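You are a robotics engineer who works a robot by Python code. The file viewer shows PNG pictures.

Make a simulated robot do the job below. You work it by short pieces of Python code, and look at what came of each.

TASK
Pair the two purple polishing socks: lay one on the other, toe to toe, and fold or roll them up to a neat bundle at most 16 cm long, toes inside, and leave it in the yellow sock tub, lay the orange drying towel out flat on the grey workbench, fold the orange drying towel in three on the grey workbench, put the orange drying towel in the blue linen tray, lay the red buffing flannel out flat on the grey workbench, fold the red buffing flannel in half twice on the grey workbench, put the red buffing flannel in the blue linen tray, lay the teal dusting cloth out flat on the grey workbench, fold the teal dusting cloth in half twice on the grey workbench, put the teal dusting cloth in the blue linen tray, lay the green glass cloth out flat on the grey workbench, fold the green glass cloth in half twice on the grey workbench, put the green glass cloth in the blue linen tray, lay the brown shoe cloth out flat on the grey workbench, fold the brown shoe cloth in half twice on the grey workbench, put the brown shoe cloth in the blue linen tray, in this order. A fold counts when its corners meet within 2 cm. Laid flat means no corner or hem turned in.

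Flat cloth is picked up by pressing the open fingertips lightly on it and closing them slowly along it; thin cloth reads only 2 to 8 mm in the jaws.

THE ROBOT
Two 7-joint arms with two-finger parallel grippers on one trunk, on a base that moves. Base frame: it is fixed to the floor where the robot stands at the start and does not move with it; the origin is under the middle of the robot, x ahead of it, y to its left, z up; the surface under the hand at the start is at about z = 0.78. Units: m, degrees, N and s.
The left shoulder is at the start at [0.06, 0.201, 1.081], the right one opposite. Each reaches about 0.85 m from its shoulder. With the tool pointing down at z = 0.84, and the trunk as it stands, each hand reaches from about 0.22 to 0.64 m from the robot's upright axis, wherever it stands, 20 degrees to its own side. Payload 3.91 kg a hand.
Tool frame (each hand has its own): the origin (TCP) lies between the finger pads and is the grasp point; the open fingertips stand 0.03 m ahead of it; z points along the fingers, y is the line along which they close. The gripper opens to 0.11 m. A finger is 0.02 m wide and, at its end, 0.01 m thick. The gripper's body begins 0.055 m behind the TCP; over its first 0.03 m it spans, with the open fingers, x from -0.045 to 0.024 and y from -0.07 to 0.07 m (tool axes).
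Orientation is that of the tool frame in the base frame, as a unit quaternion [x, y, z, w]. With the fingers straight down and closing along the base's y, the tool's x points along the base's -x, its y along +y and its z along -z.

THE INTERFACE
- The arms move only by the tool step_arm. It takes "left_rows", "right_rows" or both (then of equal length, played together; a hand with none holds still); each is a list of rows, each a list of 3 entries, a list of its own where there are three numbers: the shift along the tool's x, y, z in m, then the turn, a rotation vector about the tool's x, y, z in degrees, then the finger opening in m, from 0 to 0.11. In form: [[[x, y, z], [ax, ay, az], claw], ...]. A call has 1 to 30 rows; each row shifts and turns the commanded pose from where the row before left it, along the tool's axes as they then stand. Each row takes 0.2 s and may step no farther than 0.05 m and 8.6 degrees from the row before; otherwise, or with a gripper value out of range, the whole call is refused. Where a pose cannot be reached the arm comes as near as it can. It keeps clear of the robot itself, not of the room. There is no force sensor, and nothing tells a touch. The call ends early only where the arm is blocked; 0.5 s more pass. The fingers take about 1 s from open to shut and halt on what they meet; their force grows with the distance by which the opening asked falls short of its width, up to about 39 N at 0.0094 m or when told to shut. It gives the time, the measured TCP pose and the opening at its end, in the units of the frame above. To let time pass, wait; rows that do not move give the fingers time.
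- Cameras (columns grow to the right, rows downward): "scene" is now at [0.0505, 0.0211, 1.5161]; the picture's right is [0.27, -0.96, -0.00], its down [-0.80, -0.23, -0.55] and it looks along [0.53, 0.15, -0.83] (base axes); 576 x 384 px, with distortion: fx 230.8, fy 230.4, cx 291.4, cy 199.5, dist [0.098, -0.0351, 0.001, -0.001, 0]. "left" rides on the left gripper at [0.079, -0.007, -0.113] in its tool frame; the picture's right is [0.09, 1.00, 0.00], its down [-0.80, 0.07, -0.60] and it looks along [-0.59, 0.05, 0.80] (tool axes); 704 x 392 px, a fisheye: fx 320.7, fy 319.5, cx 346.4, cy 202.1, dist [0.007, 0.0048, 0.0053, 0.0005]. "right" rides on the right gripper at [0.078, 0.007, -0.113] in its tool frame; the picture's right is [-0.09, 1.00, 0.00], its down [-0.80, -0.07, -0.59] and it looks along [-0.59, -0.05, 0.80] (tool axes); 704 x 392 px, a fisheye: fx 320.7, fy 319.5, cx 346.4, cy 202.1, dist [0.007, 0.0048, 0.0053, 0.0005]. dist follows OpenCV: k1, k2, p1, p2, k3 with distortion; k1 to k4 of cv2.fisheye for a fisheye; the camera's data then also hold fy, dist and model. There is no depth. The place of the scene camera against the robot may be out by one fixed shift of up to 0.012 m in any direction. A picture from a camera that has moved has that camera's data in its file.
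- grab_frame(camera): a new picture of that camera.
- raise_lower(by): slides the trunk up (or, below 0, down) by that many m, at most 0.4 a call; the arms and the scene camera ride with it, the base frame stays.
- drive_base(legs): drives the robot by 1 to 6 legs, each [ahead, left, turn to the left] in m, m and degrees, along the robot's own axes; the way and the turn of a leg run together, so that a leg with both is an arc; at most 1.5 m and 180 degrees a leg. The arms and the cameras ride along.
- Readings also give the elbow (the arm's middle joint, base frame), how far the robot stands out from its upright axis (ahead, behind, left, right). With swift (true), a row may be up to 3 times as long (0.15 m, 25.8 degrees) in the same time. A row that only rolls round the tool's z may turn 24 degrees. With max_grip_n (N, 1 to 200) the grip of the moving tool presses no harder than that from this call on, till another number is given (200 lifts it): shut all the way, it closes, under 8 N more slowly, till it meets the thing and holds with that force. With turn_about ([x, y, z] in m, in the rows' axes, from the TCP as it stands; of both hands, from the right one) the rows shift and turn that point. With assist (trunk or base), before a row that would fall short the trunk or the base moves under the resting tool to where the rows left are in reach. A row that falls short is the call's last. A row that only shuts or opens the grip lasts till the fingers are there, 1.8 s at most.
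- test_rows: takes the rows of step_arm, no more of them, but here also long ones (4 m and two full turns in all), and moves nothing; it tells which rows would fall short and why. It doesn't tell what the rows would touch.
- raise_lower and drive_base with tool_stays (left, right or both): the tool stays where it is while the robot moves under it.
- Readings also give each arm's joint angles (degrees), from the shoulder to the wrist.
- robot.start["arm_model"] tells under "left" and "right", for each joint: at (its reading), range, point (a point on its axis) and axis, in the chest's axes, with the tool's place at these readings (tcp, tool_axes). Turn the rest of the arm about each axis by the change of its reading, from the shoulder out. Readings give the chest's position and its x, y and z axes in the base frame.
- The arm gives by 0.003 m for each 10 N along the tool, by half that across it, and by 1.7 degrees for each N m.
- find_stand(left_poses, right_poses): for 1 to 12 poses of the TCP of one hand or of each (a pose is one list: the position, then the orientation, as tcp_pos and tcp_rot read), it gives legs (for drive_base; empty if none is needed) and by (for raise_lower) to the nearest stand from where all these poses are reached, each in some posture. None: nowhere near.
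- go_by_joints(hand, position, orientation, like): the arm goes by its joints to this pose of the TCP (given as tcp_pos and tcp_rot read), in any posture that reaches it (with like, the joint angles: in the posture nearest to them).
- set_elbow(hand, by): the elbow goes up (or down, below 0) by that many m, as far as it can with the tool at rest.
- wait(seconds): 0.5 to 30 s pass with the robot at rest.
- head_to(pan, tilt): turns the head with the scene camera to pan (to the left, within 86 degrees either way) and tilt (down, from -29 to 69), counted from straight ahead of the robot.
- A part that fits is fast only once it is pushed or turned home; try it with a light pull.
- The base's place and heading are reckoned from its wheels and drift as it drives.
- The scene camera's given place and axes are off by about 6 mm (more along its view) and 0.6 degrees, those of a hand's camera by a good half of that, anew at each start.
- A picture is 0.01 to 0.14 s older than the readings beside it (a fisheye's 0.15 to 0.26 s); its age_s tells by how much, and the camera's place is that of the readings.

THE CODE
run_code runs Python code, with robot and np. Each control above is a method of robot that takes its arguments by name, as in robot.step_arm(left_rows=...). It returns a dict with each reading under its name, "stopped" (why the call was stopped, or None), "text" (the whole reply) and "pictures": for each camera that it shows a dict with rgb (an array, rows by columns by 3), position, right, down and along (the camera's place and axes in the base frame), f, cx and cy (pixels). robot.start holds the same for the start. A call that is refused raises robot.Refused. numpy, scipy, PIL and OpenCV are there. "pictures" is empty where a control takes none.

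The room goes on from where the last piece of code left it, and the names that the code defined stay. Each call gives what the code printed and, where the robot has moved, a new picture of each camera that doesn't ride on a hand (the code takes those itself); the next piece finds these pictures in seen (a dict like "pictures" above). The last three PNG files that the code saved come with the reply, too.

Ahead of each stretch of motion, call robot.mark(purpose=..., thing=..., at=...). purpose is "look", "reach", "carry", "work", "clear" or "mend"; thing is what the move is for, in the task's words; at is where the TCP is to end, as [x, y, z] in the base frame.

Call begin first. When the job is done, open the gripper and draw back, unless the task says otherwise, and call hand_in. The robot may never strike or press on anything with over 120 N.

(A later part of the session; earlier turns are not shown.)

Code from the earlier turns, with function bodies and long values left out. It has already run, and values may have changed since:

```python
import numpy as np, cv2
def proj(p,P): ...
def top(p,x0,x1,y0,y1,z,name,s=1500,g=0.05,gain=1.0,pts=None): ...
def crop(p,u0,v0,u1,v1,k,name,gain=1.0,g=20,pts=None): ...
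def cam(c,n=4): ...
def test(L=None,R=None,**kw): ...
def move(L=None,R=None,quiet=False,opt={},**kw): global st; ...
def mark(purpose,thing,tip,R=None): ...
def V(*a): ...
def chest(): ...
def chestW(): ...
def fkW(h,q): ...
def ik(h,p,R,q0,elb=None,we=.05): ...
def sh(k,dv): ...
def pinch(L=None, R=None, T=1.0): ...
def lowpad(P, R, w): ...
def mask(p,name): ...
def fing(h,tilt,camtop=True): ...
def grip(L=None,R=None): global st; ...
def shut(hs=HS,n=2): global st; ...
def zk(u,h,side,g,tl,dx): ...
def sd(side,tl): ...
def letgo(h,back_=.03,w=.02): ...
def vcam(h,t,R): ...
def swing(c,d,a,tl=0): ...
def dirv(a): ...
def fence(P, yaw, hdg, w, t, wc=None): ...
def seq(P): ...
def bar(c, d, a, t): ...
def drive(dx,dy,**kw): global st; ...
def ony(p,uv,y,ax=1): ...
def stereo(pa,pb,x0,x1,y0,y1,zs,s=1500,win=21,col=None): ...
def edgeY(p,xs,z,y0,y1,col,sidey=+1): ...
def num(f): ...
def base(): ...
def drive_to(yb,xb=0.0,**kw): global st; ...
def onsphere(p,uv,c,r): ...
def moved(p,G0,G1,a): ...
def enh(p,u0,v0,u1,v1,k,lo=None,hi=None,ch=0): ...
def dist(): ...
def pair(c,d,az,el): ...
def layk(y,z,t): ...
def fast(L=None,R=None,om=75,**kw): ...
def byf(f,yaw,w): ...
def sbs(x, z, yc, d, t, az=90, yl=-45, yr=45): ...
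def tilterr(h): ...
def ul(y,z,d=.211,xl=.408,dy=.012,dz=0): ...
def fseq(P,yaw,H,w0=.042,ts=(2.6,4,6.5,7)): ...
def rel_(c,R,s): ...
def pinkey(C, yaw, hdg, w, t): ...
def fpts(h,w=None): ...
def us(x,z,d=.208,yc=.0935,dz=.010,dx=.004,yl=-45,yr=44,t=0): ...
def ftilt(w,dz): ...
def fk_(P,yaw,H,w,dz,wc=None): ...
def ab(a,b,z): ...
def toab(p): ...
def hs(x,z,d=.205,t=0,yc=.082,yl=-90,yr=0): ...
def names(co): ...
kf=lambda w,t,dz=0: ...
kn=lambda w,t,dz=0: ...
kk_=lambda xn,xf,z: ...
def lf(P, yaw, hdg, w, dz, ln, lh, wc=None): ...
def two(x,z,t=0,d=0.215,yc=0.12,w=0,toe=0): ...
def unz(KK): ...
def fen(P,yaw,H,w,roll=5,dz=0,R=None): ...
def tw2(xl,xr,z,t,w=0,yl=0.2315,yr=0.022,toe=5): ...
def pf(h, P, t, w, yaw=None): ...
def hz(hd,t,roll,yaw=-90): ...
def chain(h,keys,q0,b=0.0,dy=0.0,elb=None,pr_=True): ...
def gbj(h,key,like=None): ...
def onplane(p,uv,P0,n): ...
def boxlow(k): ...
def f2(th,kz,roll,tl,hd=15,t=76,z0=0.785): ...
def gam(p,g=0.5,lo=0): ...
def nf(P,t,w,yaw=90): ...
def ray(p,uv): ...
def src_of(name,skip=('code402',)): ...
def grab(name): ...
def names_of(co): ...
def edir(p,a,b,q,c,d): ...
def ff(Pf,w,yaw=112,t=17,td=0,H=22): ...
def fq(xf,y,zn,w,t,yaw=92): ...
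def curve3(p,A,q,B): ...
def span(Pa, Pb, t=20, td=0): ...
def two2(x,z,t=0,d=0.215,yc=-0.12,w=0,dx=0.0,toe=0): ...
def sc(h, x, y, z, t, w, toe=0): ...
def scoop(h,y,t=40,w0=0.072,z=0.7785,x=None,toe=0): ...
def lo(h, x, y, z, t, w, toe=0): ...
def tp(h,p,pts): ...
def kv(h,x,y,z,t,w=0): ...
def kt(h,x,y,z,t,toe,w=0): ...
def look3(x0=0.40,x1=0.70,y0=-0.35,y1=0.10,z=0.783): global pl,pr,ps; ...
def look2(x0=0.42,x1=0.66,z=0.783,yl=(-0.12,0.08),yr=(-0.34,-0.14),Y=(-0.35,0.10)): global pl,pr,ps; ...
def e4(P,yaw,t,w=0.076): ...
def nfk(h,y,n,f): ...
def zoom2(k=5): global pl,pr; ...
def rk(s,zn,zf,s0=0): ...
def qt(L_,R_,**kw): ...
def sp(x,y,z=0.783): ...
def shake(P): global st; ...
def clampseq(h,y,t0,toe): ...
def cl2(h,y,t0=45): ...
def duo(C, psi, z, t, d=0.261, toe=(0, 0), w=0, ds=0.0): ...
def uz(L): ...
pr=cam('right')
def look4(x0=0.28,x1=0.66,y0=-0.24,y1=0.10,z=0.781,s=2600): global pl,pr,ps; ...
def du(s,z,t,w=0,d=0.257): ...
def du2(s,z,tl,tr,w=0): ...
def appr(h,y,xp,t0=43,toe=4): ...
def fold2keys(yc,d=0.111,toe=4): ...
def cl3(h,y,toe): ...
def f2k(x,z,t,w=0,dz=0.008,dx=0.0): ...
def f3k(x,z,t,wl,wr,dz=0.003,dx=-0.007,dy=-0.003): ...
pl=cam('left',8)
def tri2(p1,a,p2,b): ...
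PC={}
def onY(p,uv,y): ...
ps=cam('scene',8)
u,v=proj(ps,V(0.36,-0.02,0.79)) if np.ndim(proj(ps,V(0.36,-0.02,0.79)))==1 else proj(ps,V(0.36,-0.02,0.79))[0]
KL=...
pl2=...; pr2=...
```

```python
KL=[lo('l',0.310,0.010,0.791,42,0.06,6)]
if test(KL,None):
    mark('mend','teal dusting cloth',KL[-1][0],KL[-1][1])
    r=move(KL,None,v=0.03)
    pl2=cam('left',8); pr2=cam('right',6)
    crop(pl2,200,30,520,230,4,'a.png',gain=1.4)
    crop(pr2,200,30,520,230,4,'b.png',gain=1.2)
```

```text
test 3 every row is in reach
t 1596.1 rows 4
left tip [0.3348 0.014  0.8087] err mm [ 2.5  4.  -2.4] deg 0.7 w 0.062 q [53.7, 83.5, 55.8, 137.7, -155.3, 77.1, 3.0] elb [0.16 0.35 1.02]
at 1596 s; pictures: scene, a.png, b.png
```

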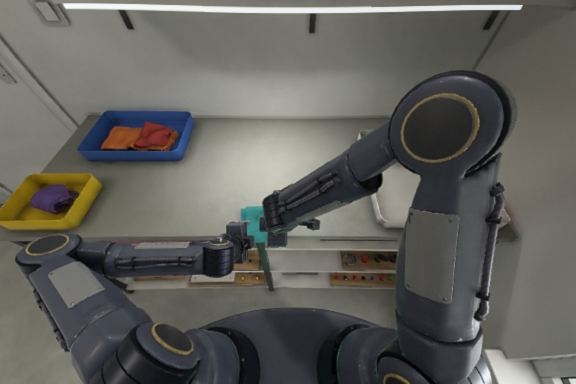

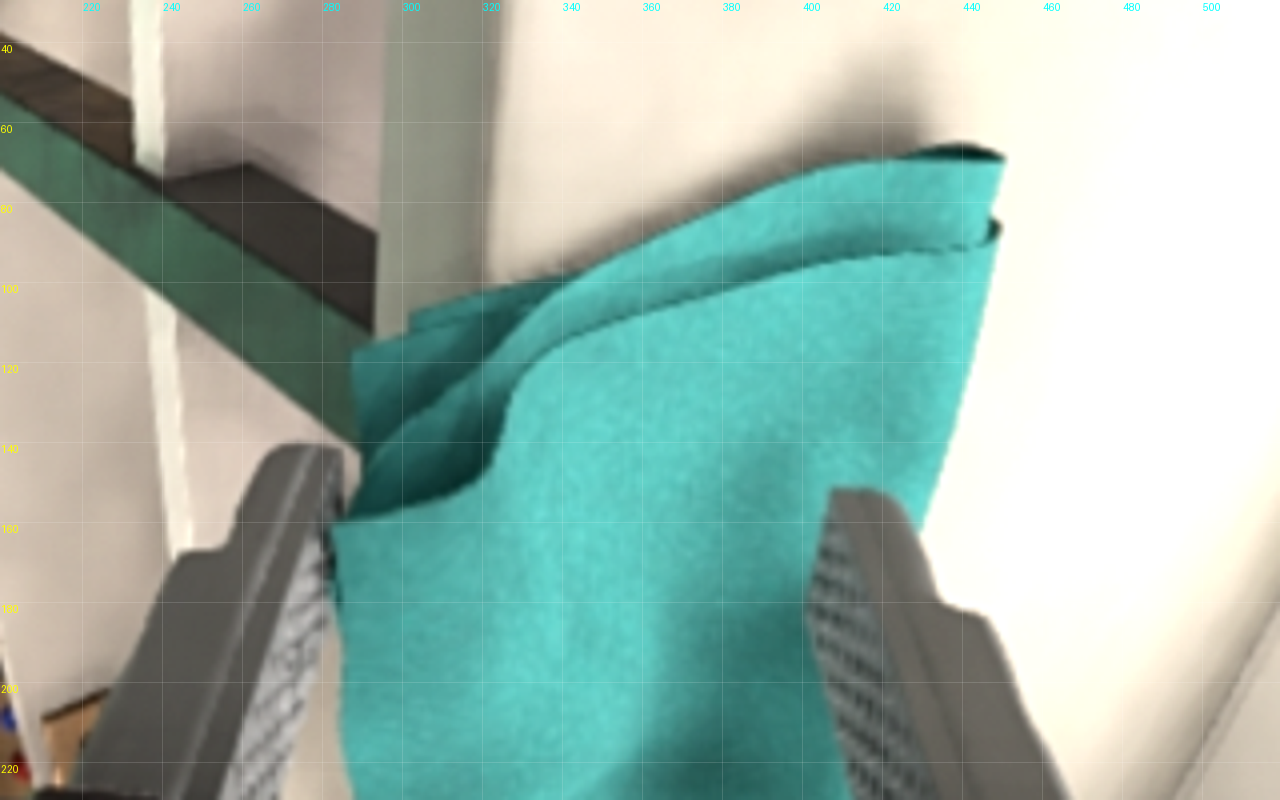

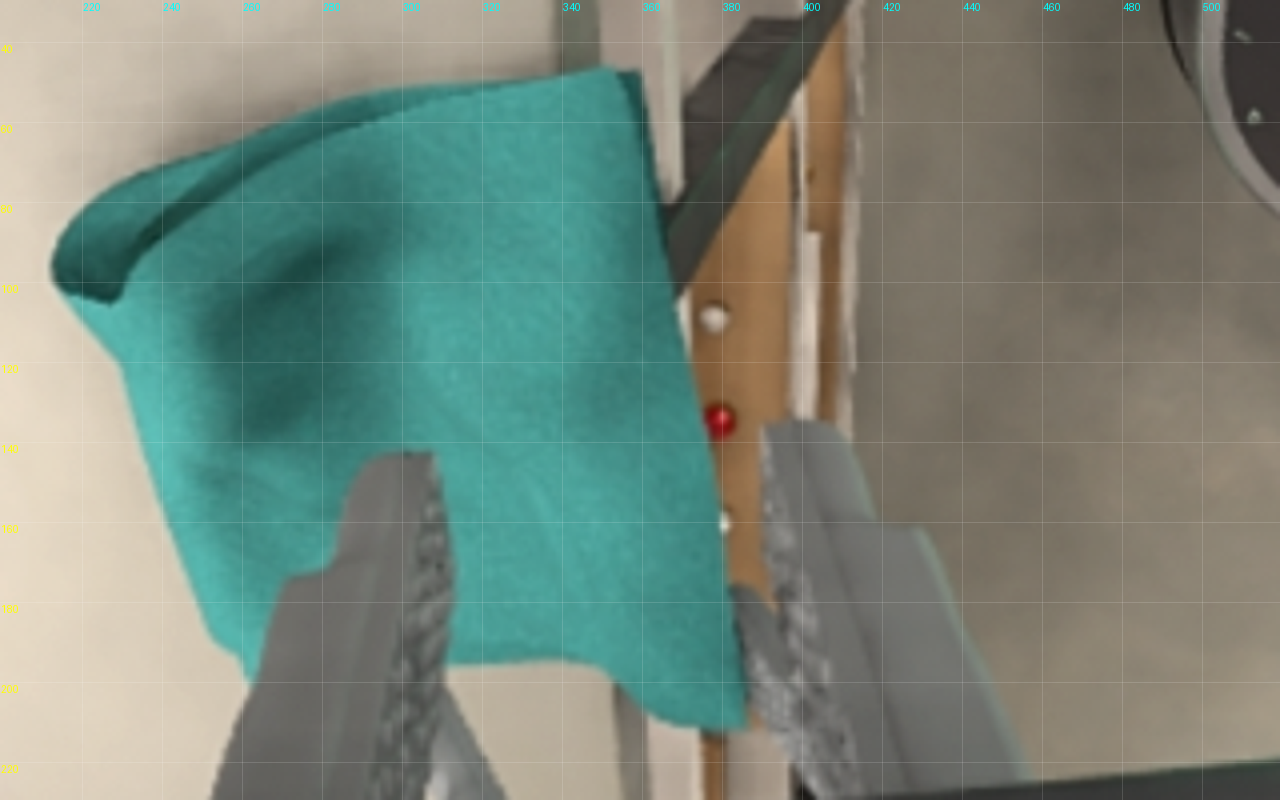

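```python
KL=[lo('l',0.310,0.010,0.793,42,0.032,6),lo('l',0.3075,0.010,0.798,42,0.015,6)]
if test(KL,None):
    mark('mend','teal dusting cloth',KL[-1][0],KL[-1][1])
    r=move(KL,None,v=0.02)
    pl2=cam('left',8); pr2=cam('right',6)
    crop(pl2,240,50,480,230,5,'a.png',gain=1.4)
    crop(pr2,260,100,460,260,5,'b.png',gain=1.2)
```

```text
test 4 every row is in reach
t 1597.9 rows 7
left tip [0.3156 0.0148 0.8032] err mm [2.5 4.8 0.2] deg 0.5 w 0.015 q [54.9, 85.0, 52.7, 140.4, -159.5, 79.0, 4.9] elb [0.16 0.35 1.02]
at 1598 s; pictures: scene, a.png, b.png
```

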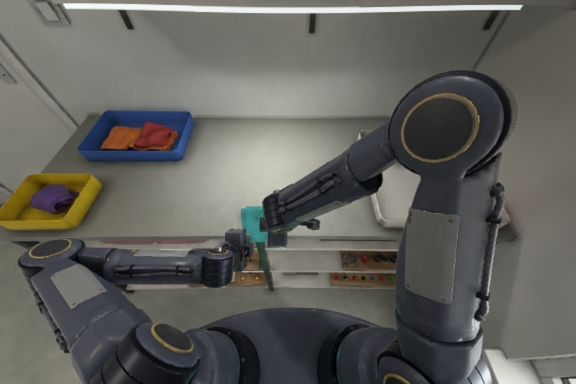

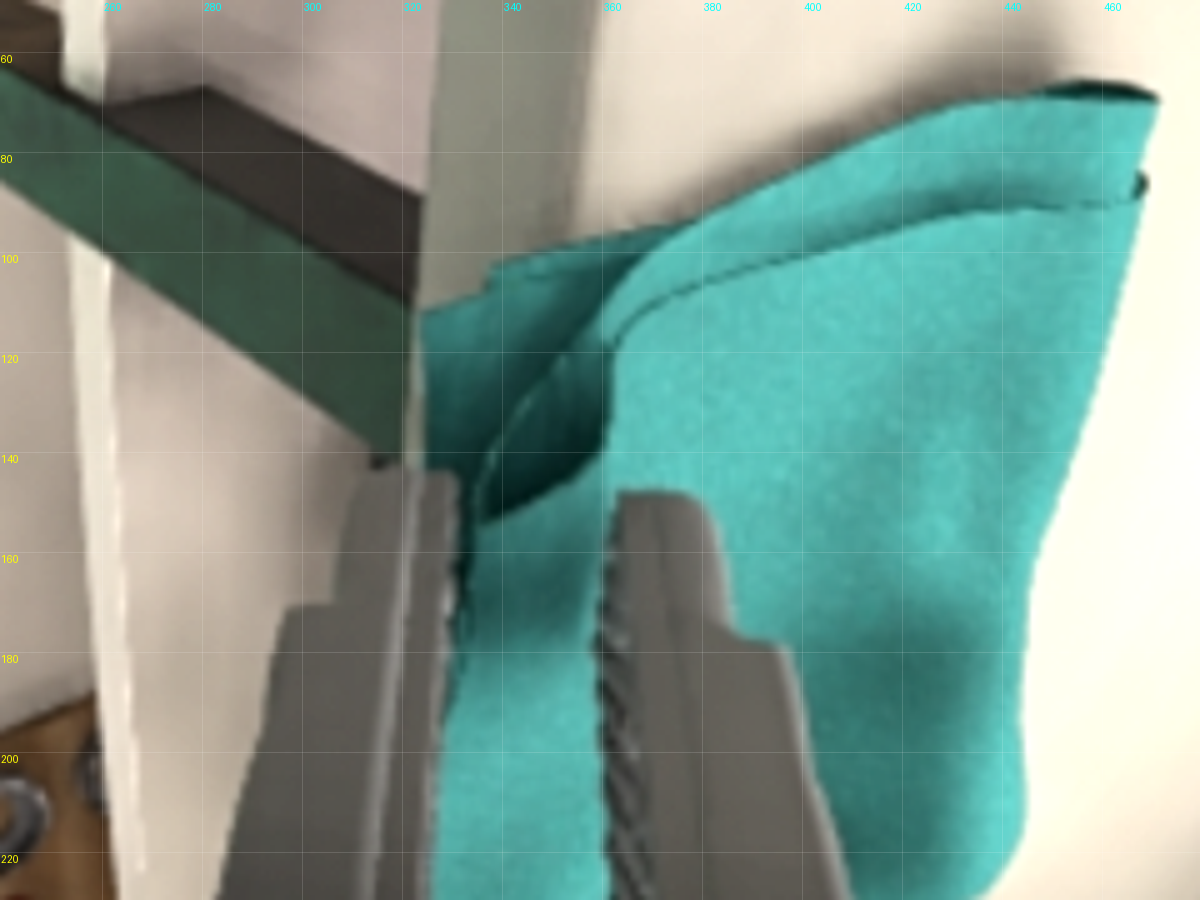

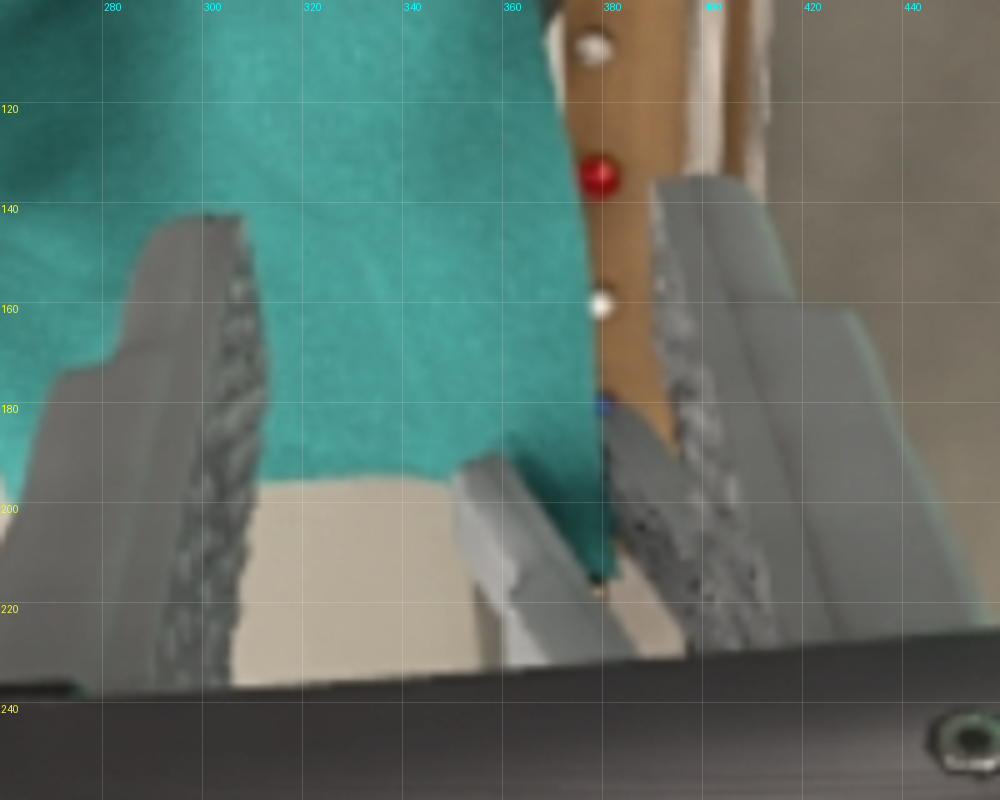

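```python
KL=[lo('l',0.3085,0.010,0.799,42,0.007,6),lo('l',0.309,0.010,0.800,42,0.0,6)]
mark('mend','teal dusting cloth',KL[-1][0],KL[-1][1])
r=move(KL,None,v=0.015)
pl2=cam('left',8); pr2=cam('right',6)
crop(pl2,240,50,480,230,5,'a.png',gain=1.4)
crop(pr2,260,100,460,260,5,'b.png',gain=1.2)
```

```text
t 1598.9 rows 4
left tip [0.3132 0.0147 0.7981] err mm [ 4.2  4.7 -1.9] deg 0.6 w 0.0021 q [55.3, 85.4, 51.7, 140.6, -160.7, 79.0, 5.2] elb [0.16 0.35 1.01]
at 1599 s; pictures: scene, a.png, b.png
```

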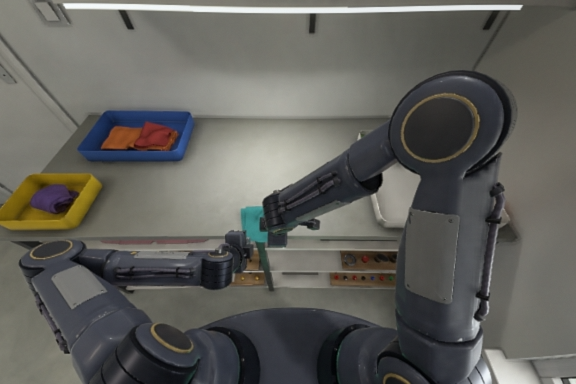

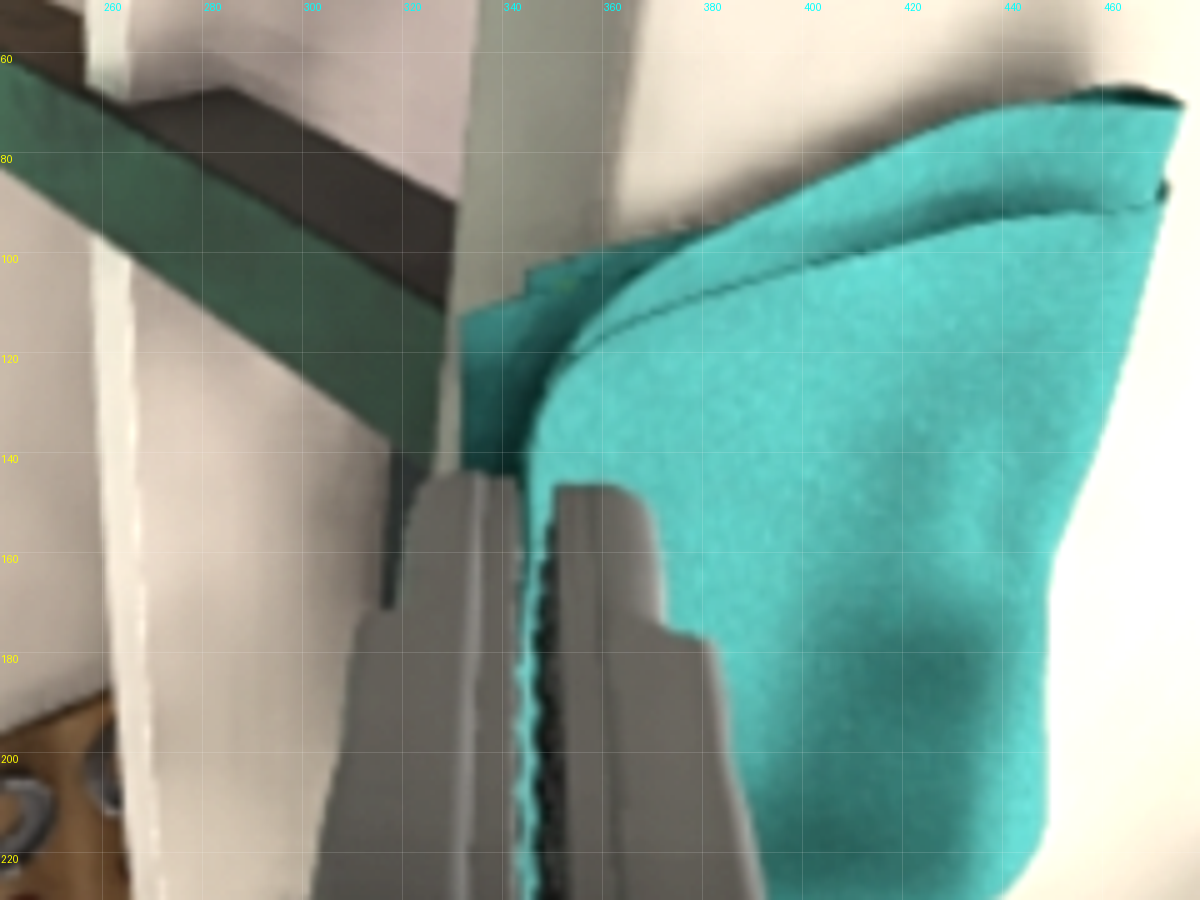

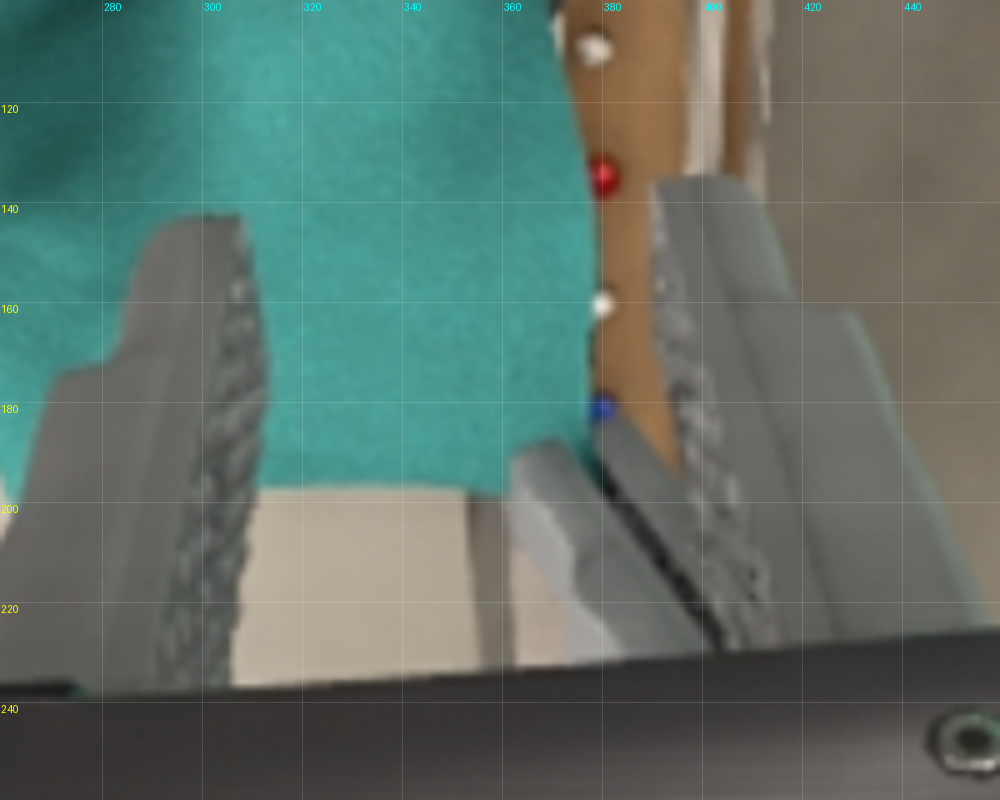

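```python
KL=[kt('l',0.325,0.010,0.825,38,6,0),kt('l',0.365,0.008,0.868,30,6,0)]
if test(KL,None):
    mark('mend','teal dusting cloth',KL[-1][0],KL[-1][1])
    r=move(KL,None,v=0.06)
    look4(0.28,0.54,-0.14,0.1,z=0.784,s=3200)
    crop(pr,200,20,480,240,4,'a.png',gain=1.2)
```

```text
test 4 every row is in reach
t 1601.1 rows 9
left tip [0.3674 0.0116 0.8672] err mm [ 2.4  3.6 -0.8] deg 0.6 w 0.0021 q [47.9, 71.7, 73.3, 128.0, -118.1, 73.8, -8.9] elb [0.18 0.34 1.09]
at 1601 s; pictures: scene, b.png, c.png, a.png
```

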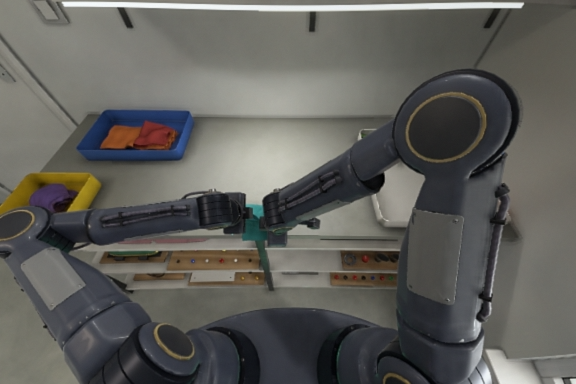

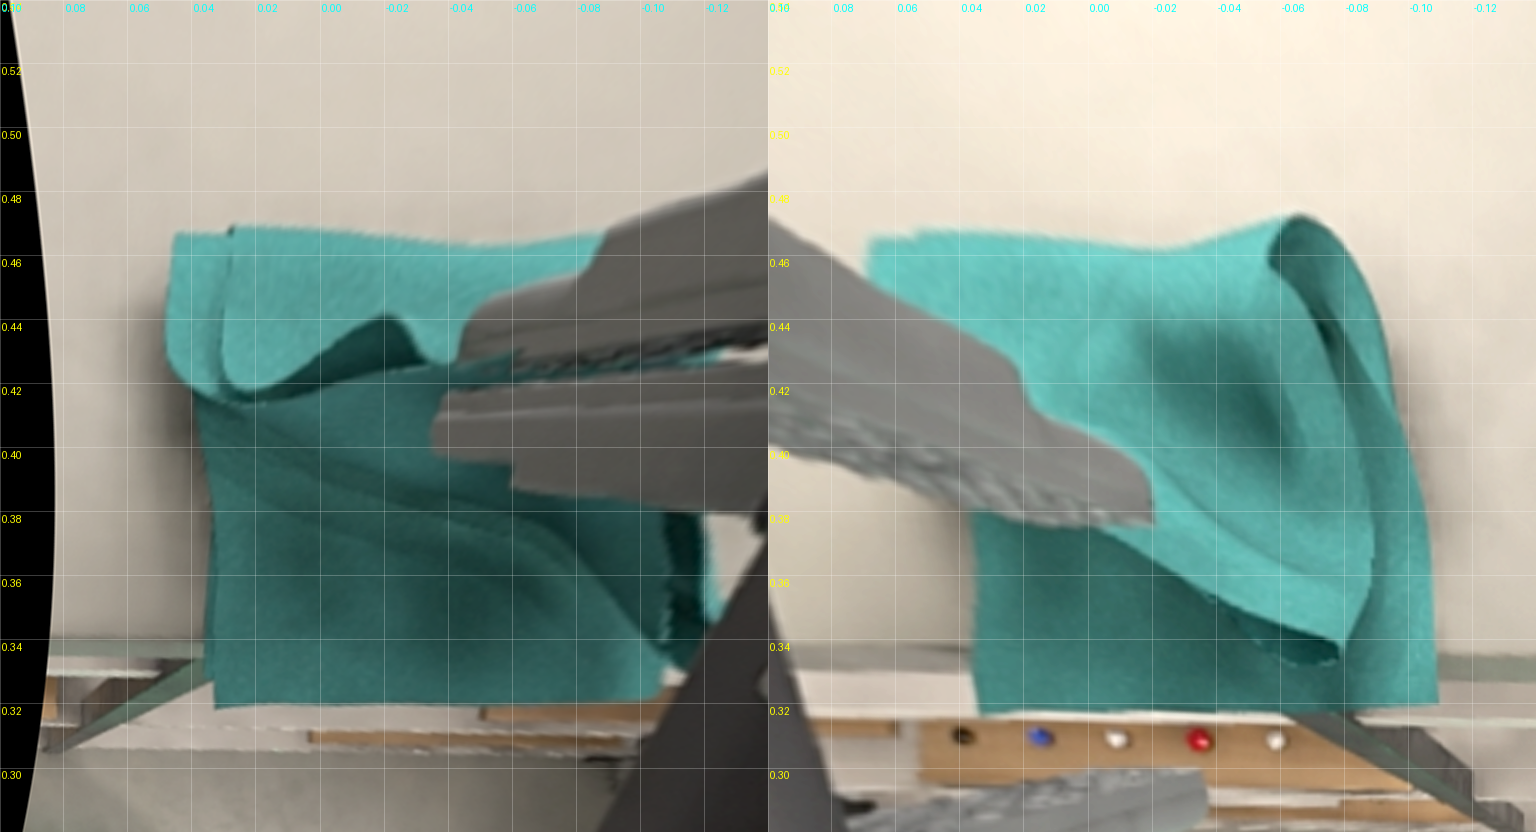

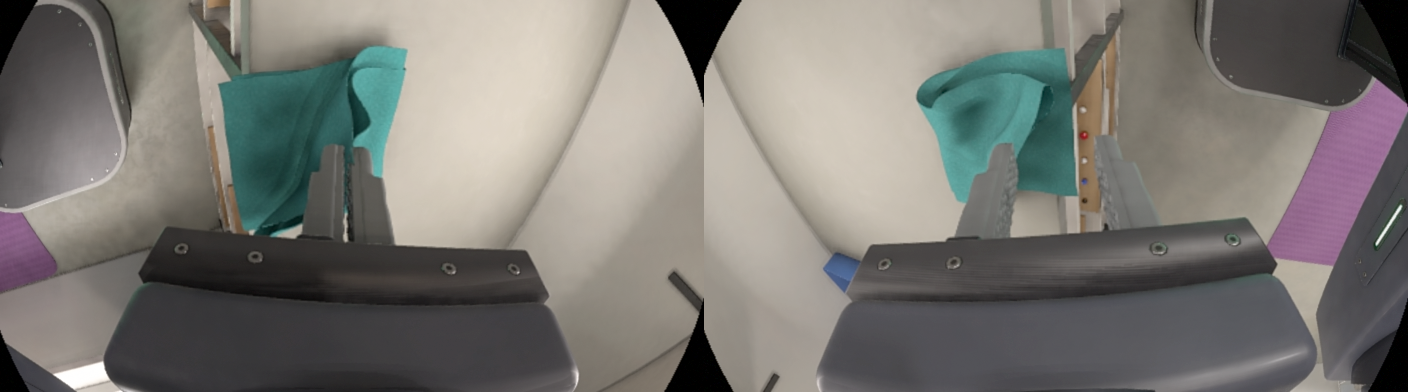

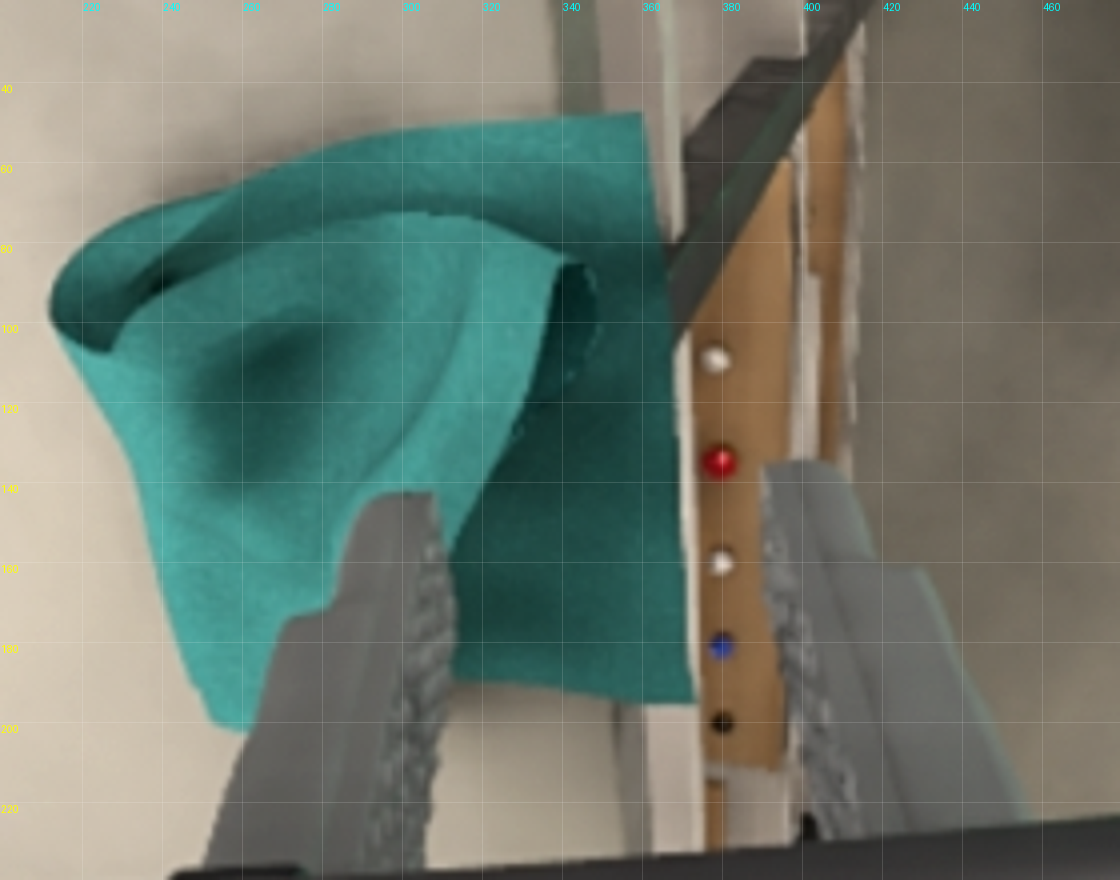

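```python
KL=[kt('l',0.357,0.012,0.838,35,6,0),kt('l',0.343,0.016,0.812,40,6,0),kt('l',0.336,0.0165,0.799,42,6,0)]
if test(KL,None):
    mark('mend','teal dusting cloth',KL[-1][0],KL[-1][1])
    r=move(KL,None,v=0.05)
    look4(0.28,0.54,-0.14,0.1,z=0.784,s=3200)
    crop(pl,240,30,500,230,4,'a.png',gain=1.3)
```

```text
test 5 every row is in reach
t 1603.3 rows 9
left tip [0.3389 0.0205 0.7974] err mm [ 2.9  4.  -1.6] deg 0.6 w 0.0021 q [55.5, 83.5, 54.9, 136.9, -156.7, 74.7, 2.3] elb [0.16 0.35 1.02]
at 1603 s; pictures: scene, b.png, c.png, a.png
```

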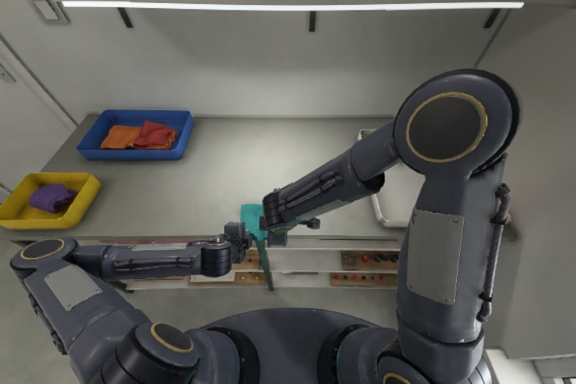

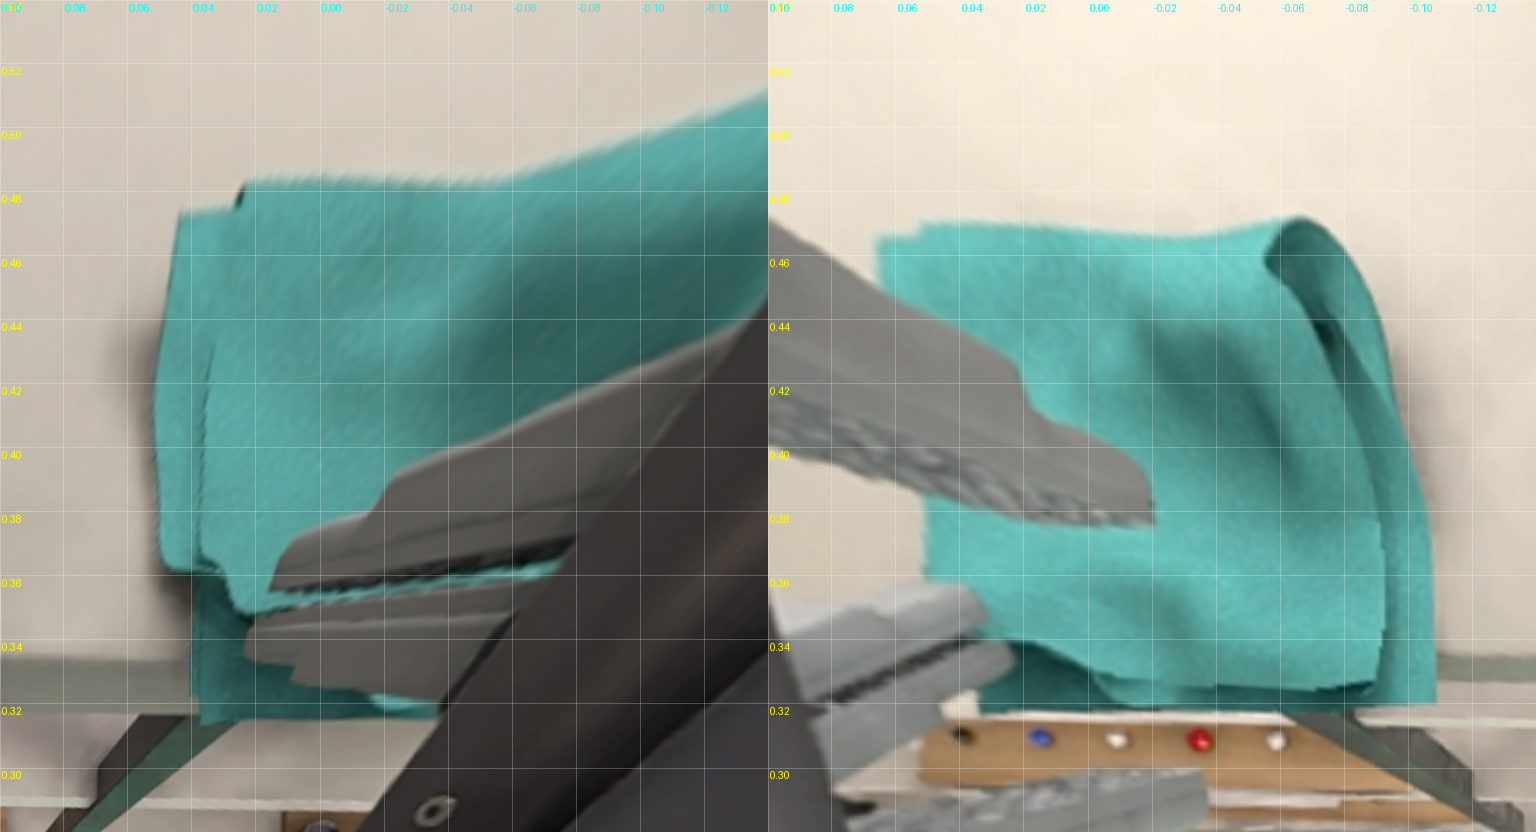

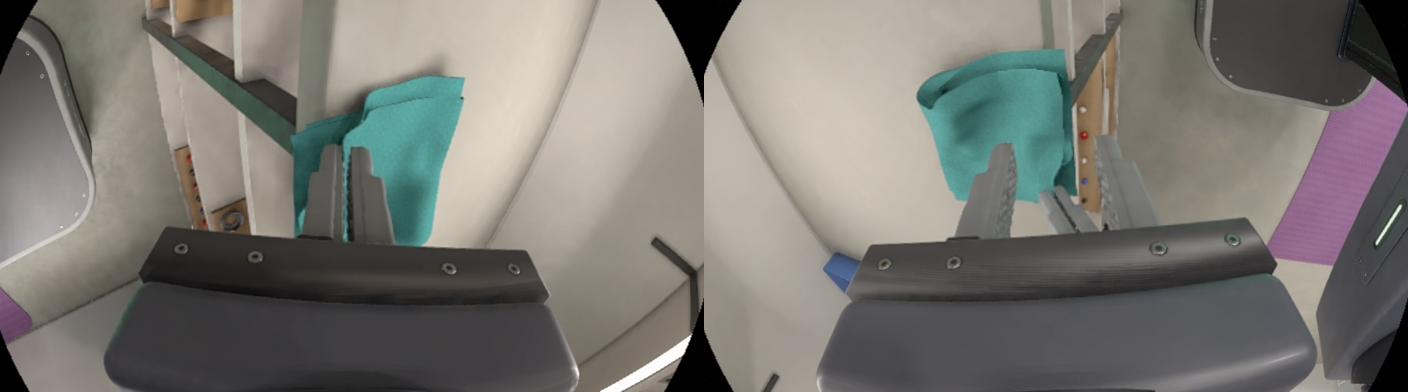

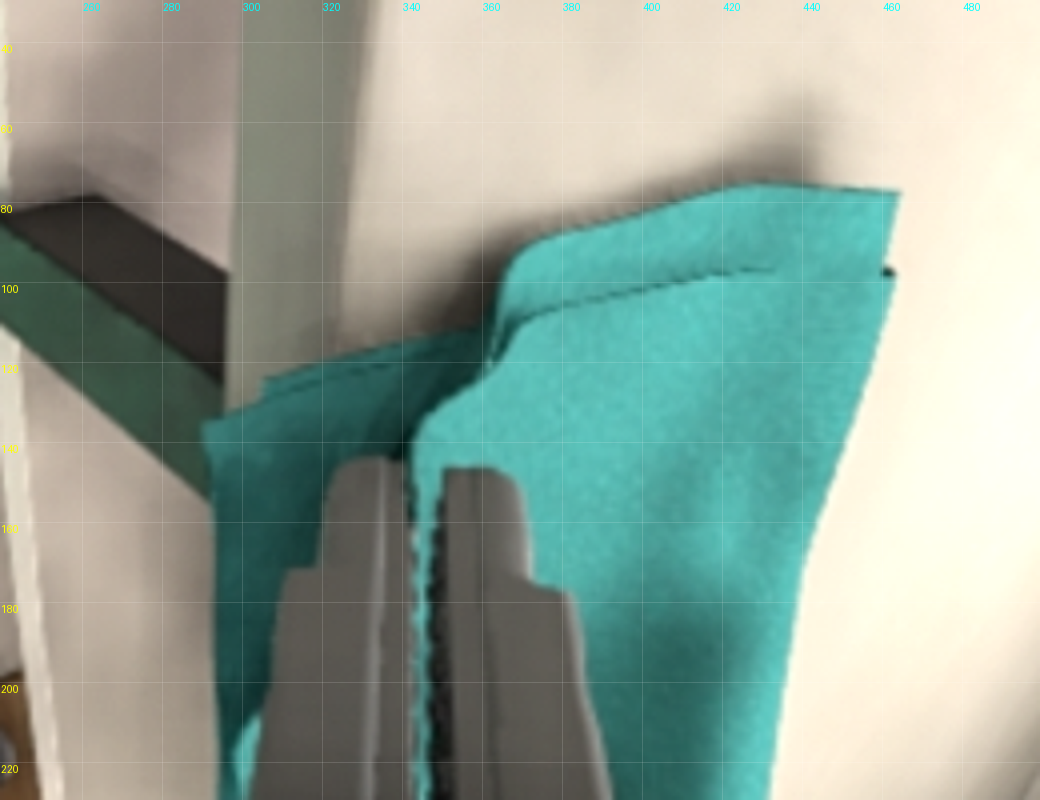

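```python
K1=[kt('l',0.333,0.012,0.798,42,6,0)]
K2=[lo('l',0.331,0.012,0.797,42,0.014,6),lo('l',0.315,0.012,0.797,42,0.016,6),lo('l',0.296,0.012,0.799,42,0.02,6)]
if test(K1+K2,None):
    mark('mend','teal dusting cloth',K2[-1][0],K2[-1][1])
    r=move(K1,None,v=0.03,quiet=True); r=move(K2,None,v=0.04)
    pl=cam('left',8); pr=cam('right',6)
    crop(pl,260,30,520,230,4,'a.png',gain=1.3)
    top(pr,0.28,0.50,-0.14,0.08,0.784,'b.png',s=4000,g=0.02,gain=1.2)
```

```text
test 6 every row is in reach
t 1606.2 rows 7
left tip [0.3053 0.0167 0.8054] err mm [ 1.9  4.7 -0.2] deg 0.3 w 0.0228 q [55.8, 85.3, 53.0, 142.7, -160.0, 81.0, 4.6] elb [0.16 0.35 1.01]
at 1606 s; pictures: scene, a.png, b.png
```

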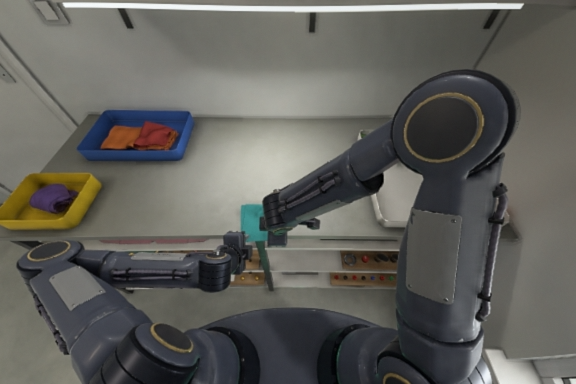

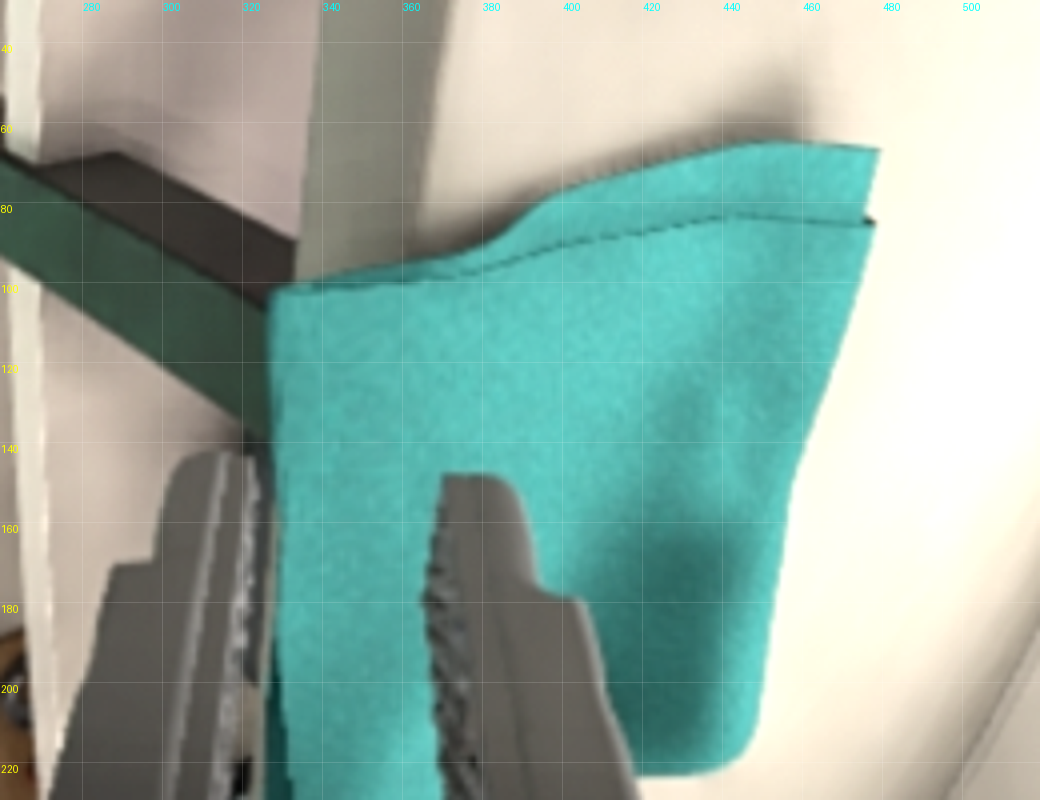

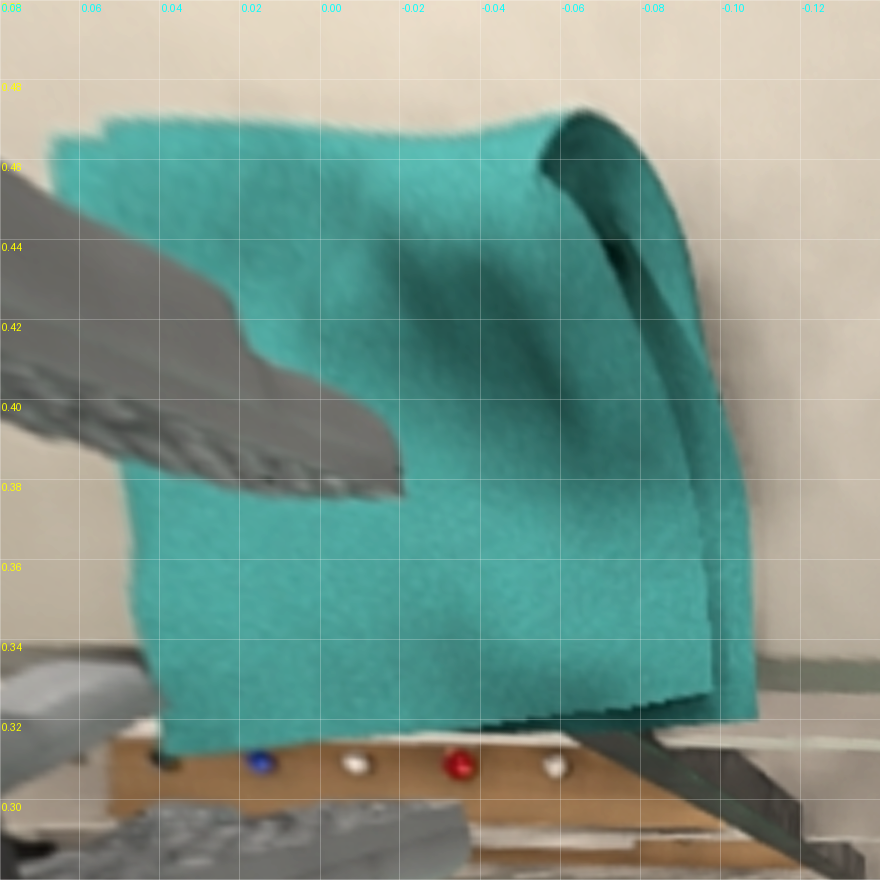

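```python
pl=cam('left',10); pr=cam('right',10); ps=cam('scene',8)
crop(pl,310,80,400,150,12,'a.png',gain=1.3)
crop(pr,340,165,410,220,14,'b.png',gain=1.3)
for n in PC: print(n,np.round(proj(pl,PC[n][0]),1),np.round(proj(pr,PC[n][0]),1))
```

```text
top [311.8 112.7] [383.3 185.6]
third [308.6 127.1] [384.1 176.7]
second [327.4 108.8] [373.7 187.2]
bottom [341.5 101.5] [364.  188.5]
at 1606 s; pictures: a.png, b.png
```

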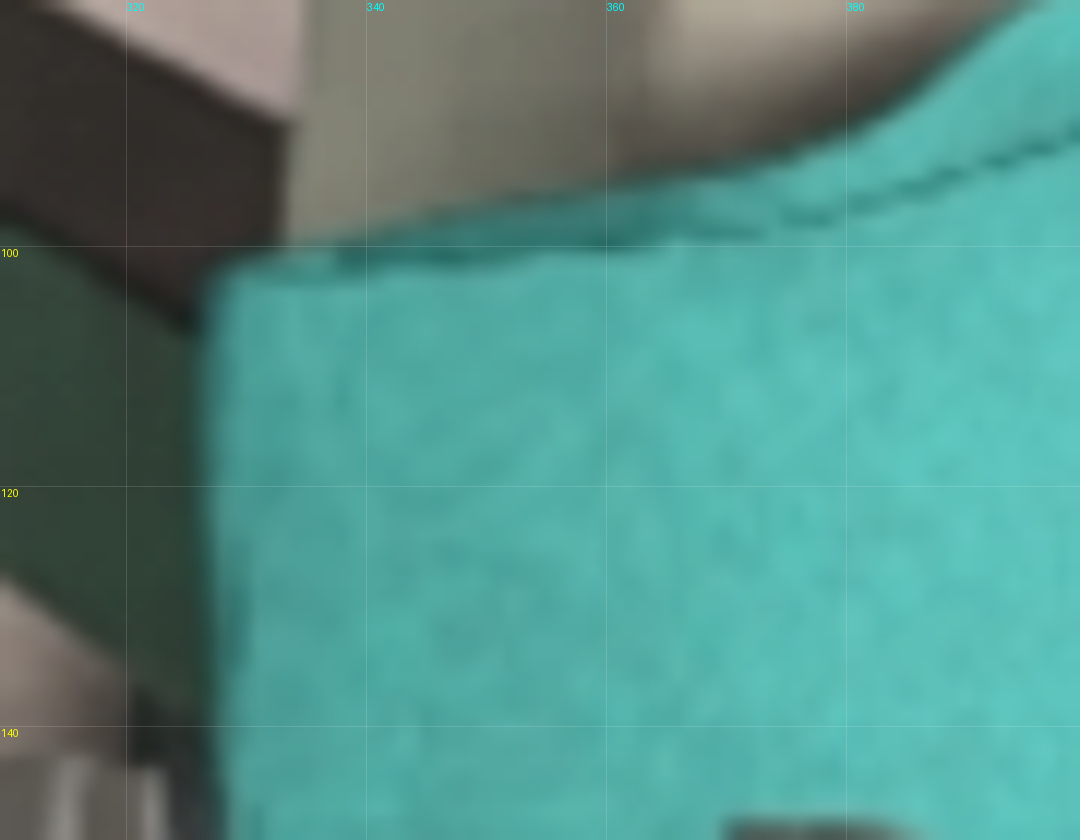

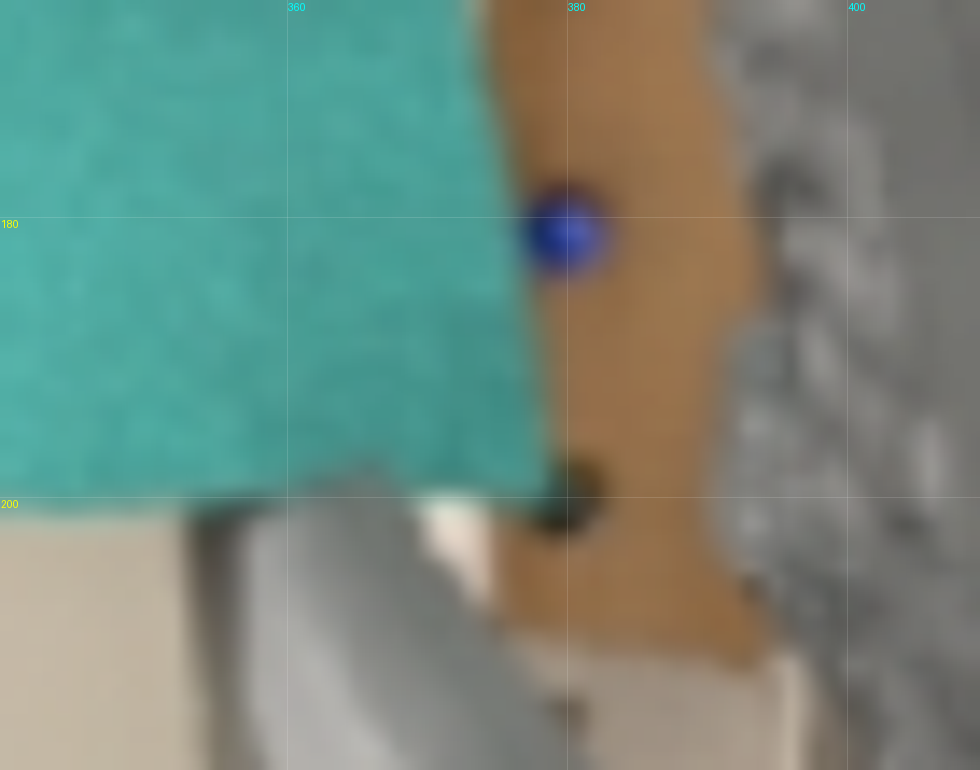

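```python
pl=cam('left',10); pr=cam('right',10); ps=cam('scene',10)
crop(pl,310,80,400,150,12,'a.png',gain=1.5)
print(tri2(pl,(327,102.5),pr,(379.5,201)))
top(ps,0.28,0.50,-0.14,0.08,0.784,'b.png',s=4000,g=0.02,gain=1.2)
```

```text
(array([0.3108, 0.0417, 0.7821]), 0.0002)
at 1606 s; pictures: a.png, b.png
```

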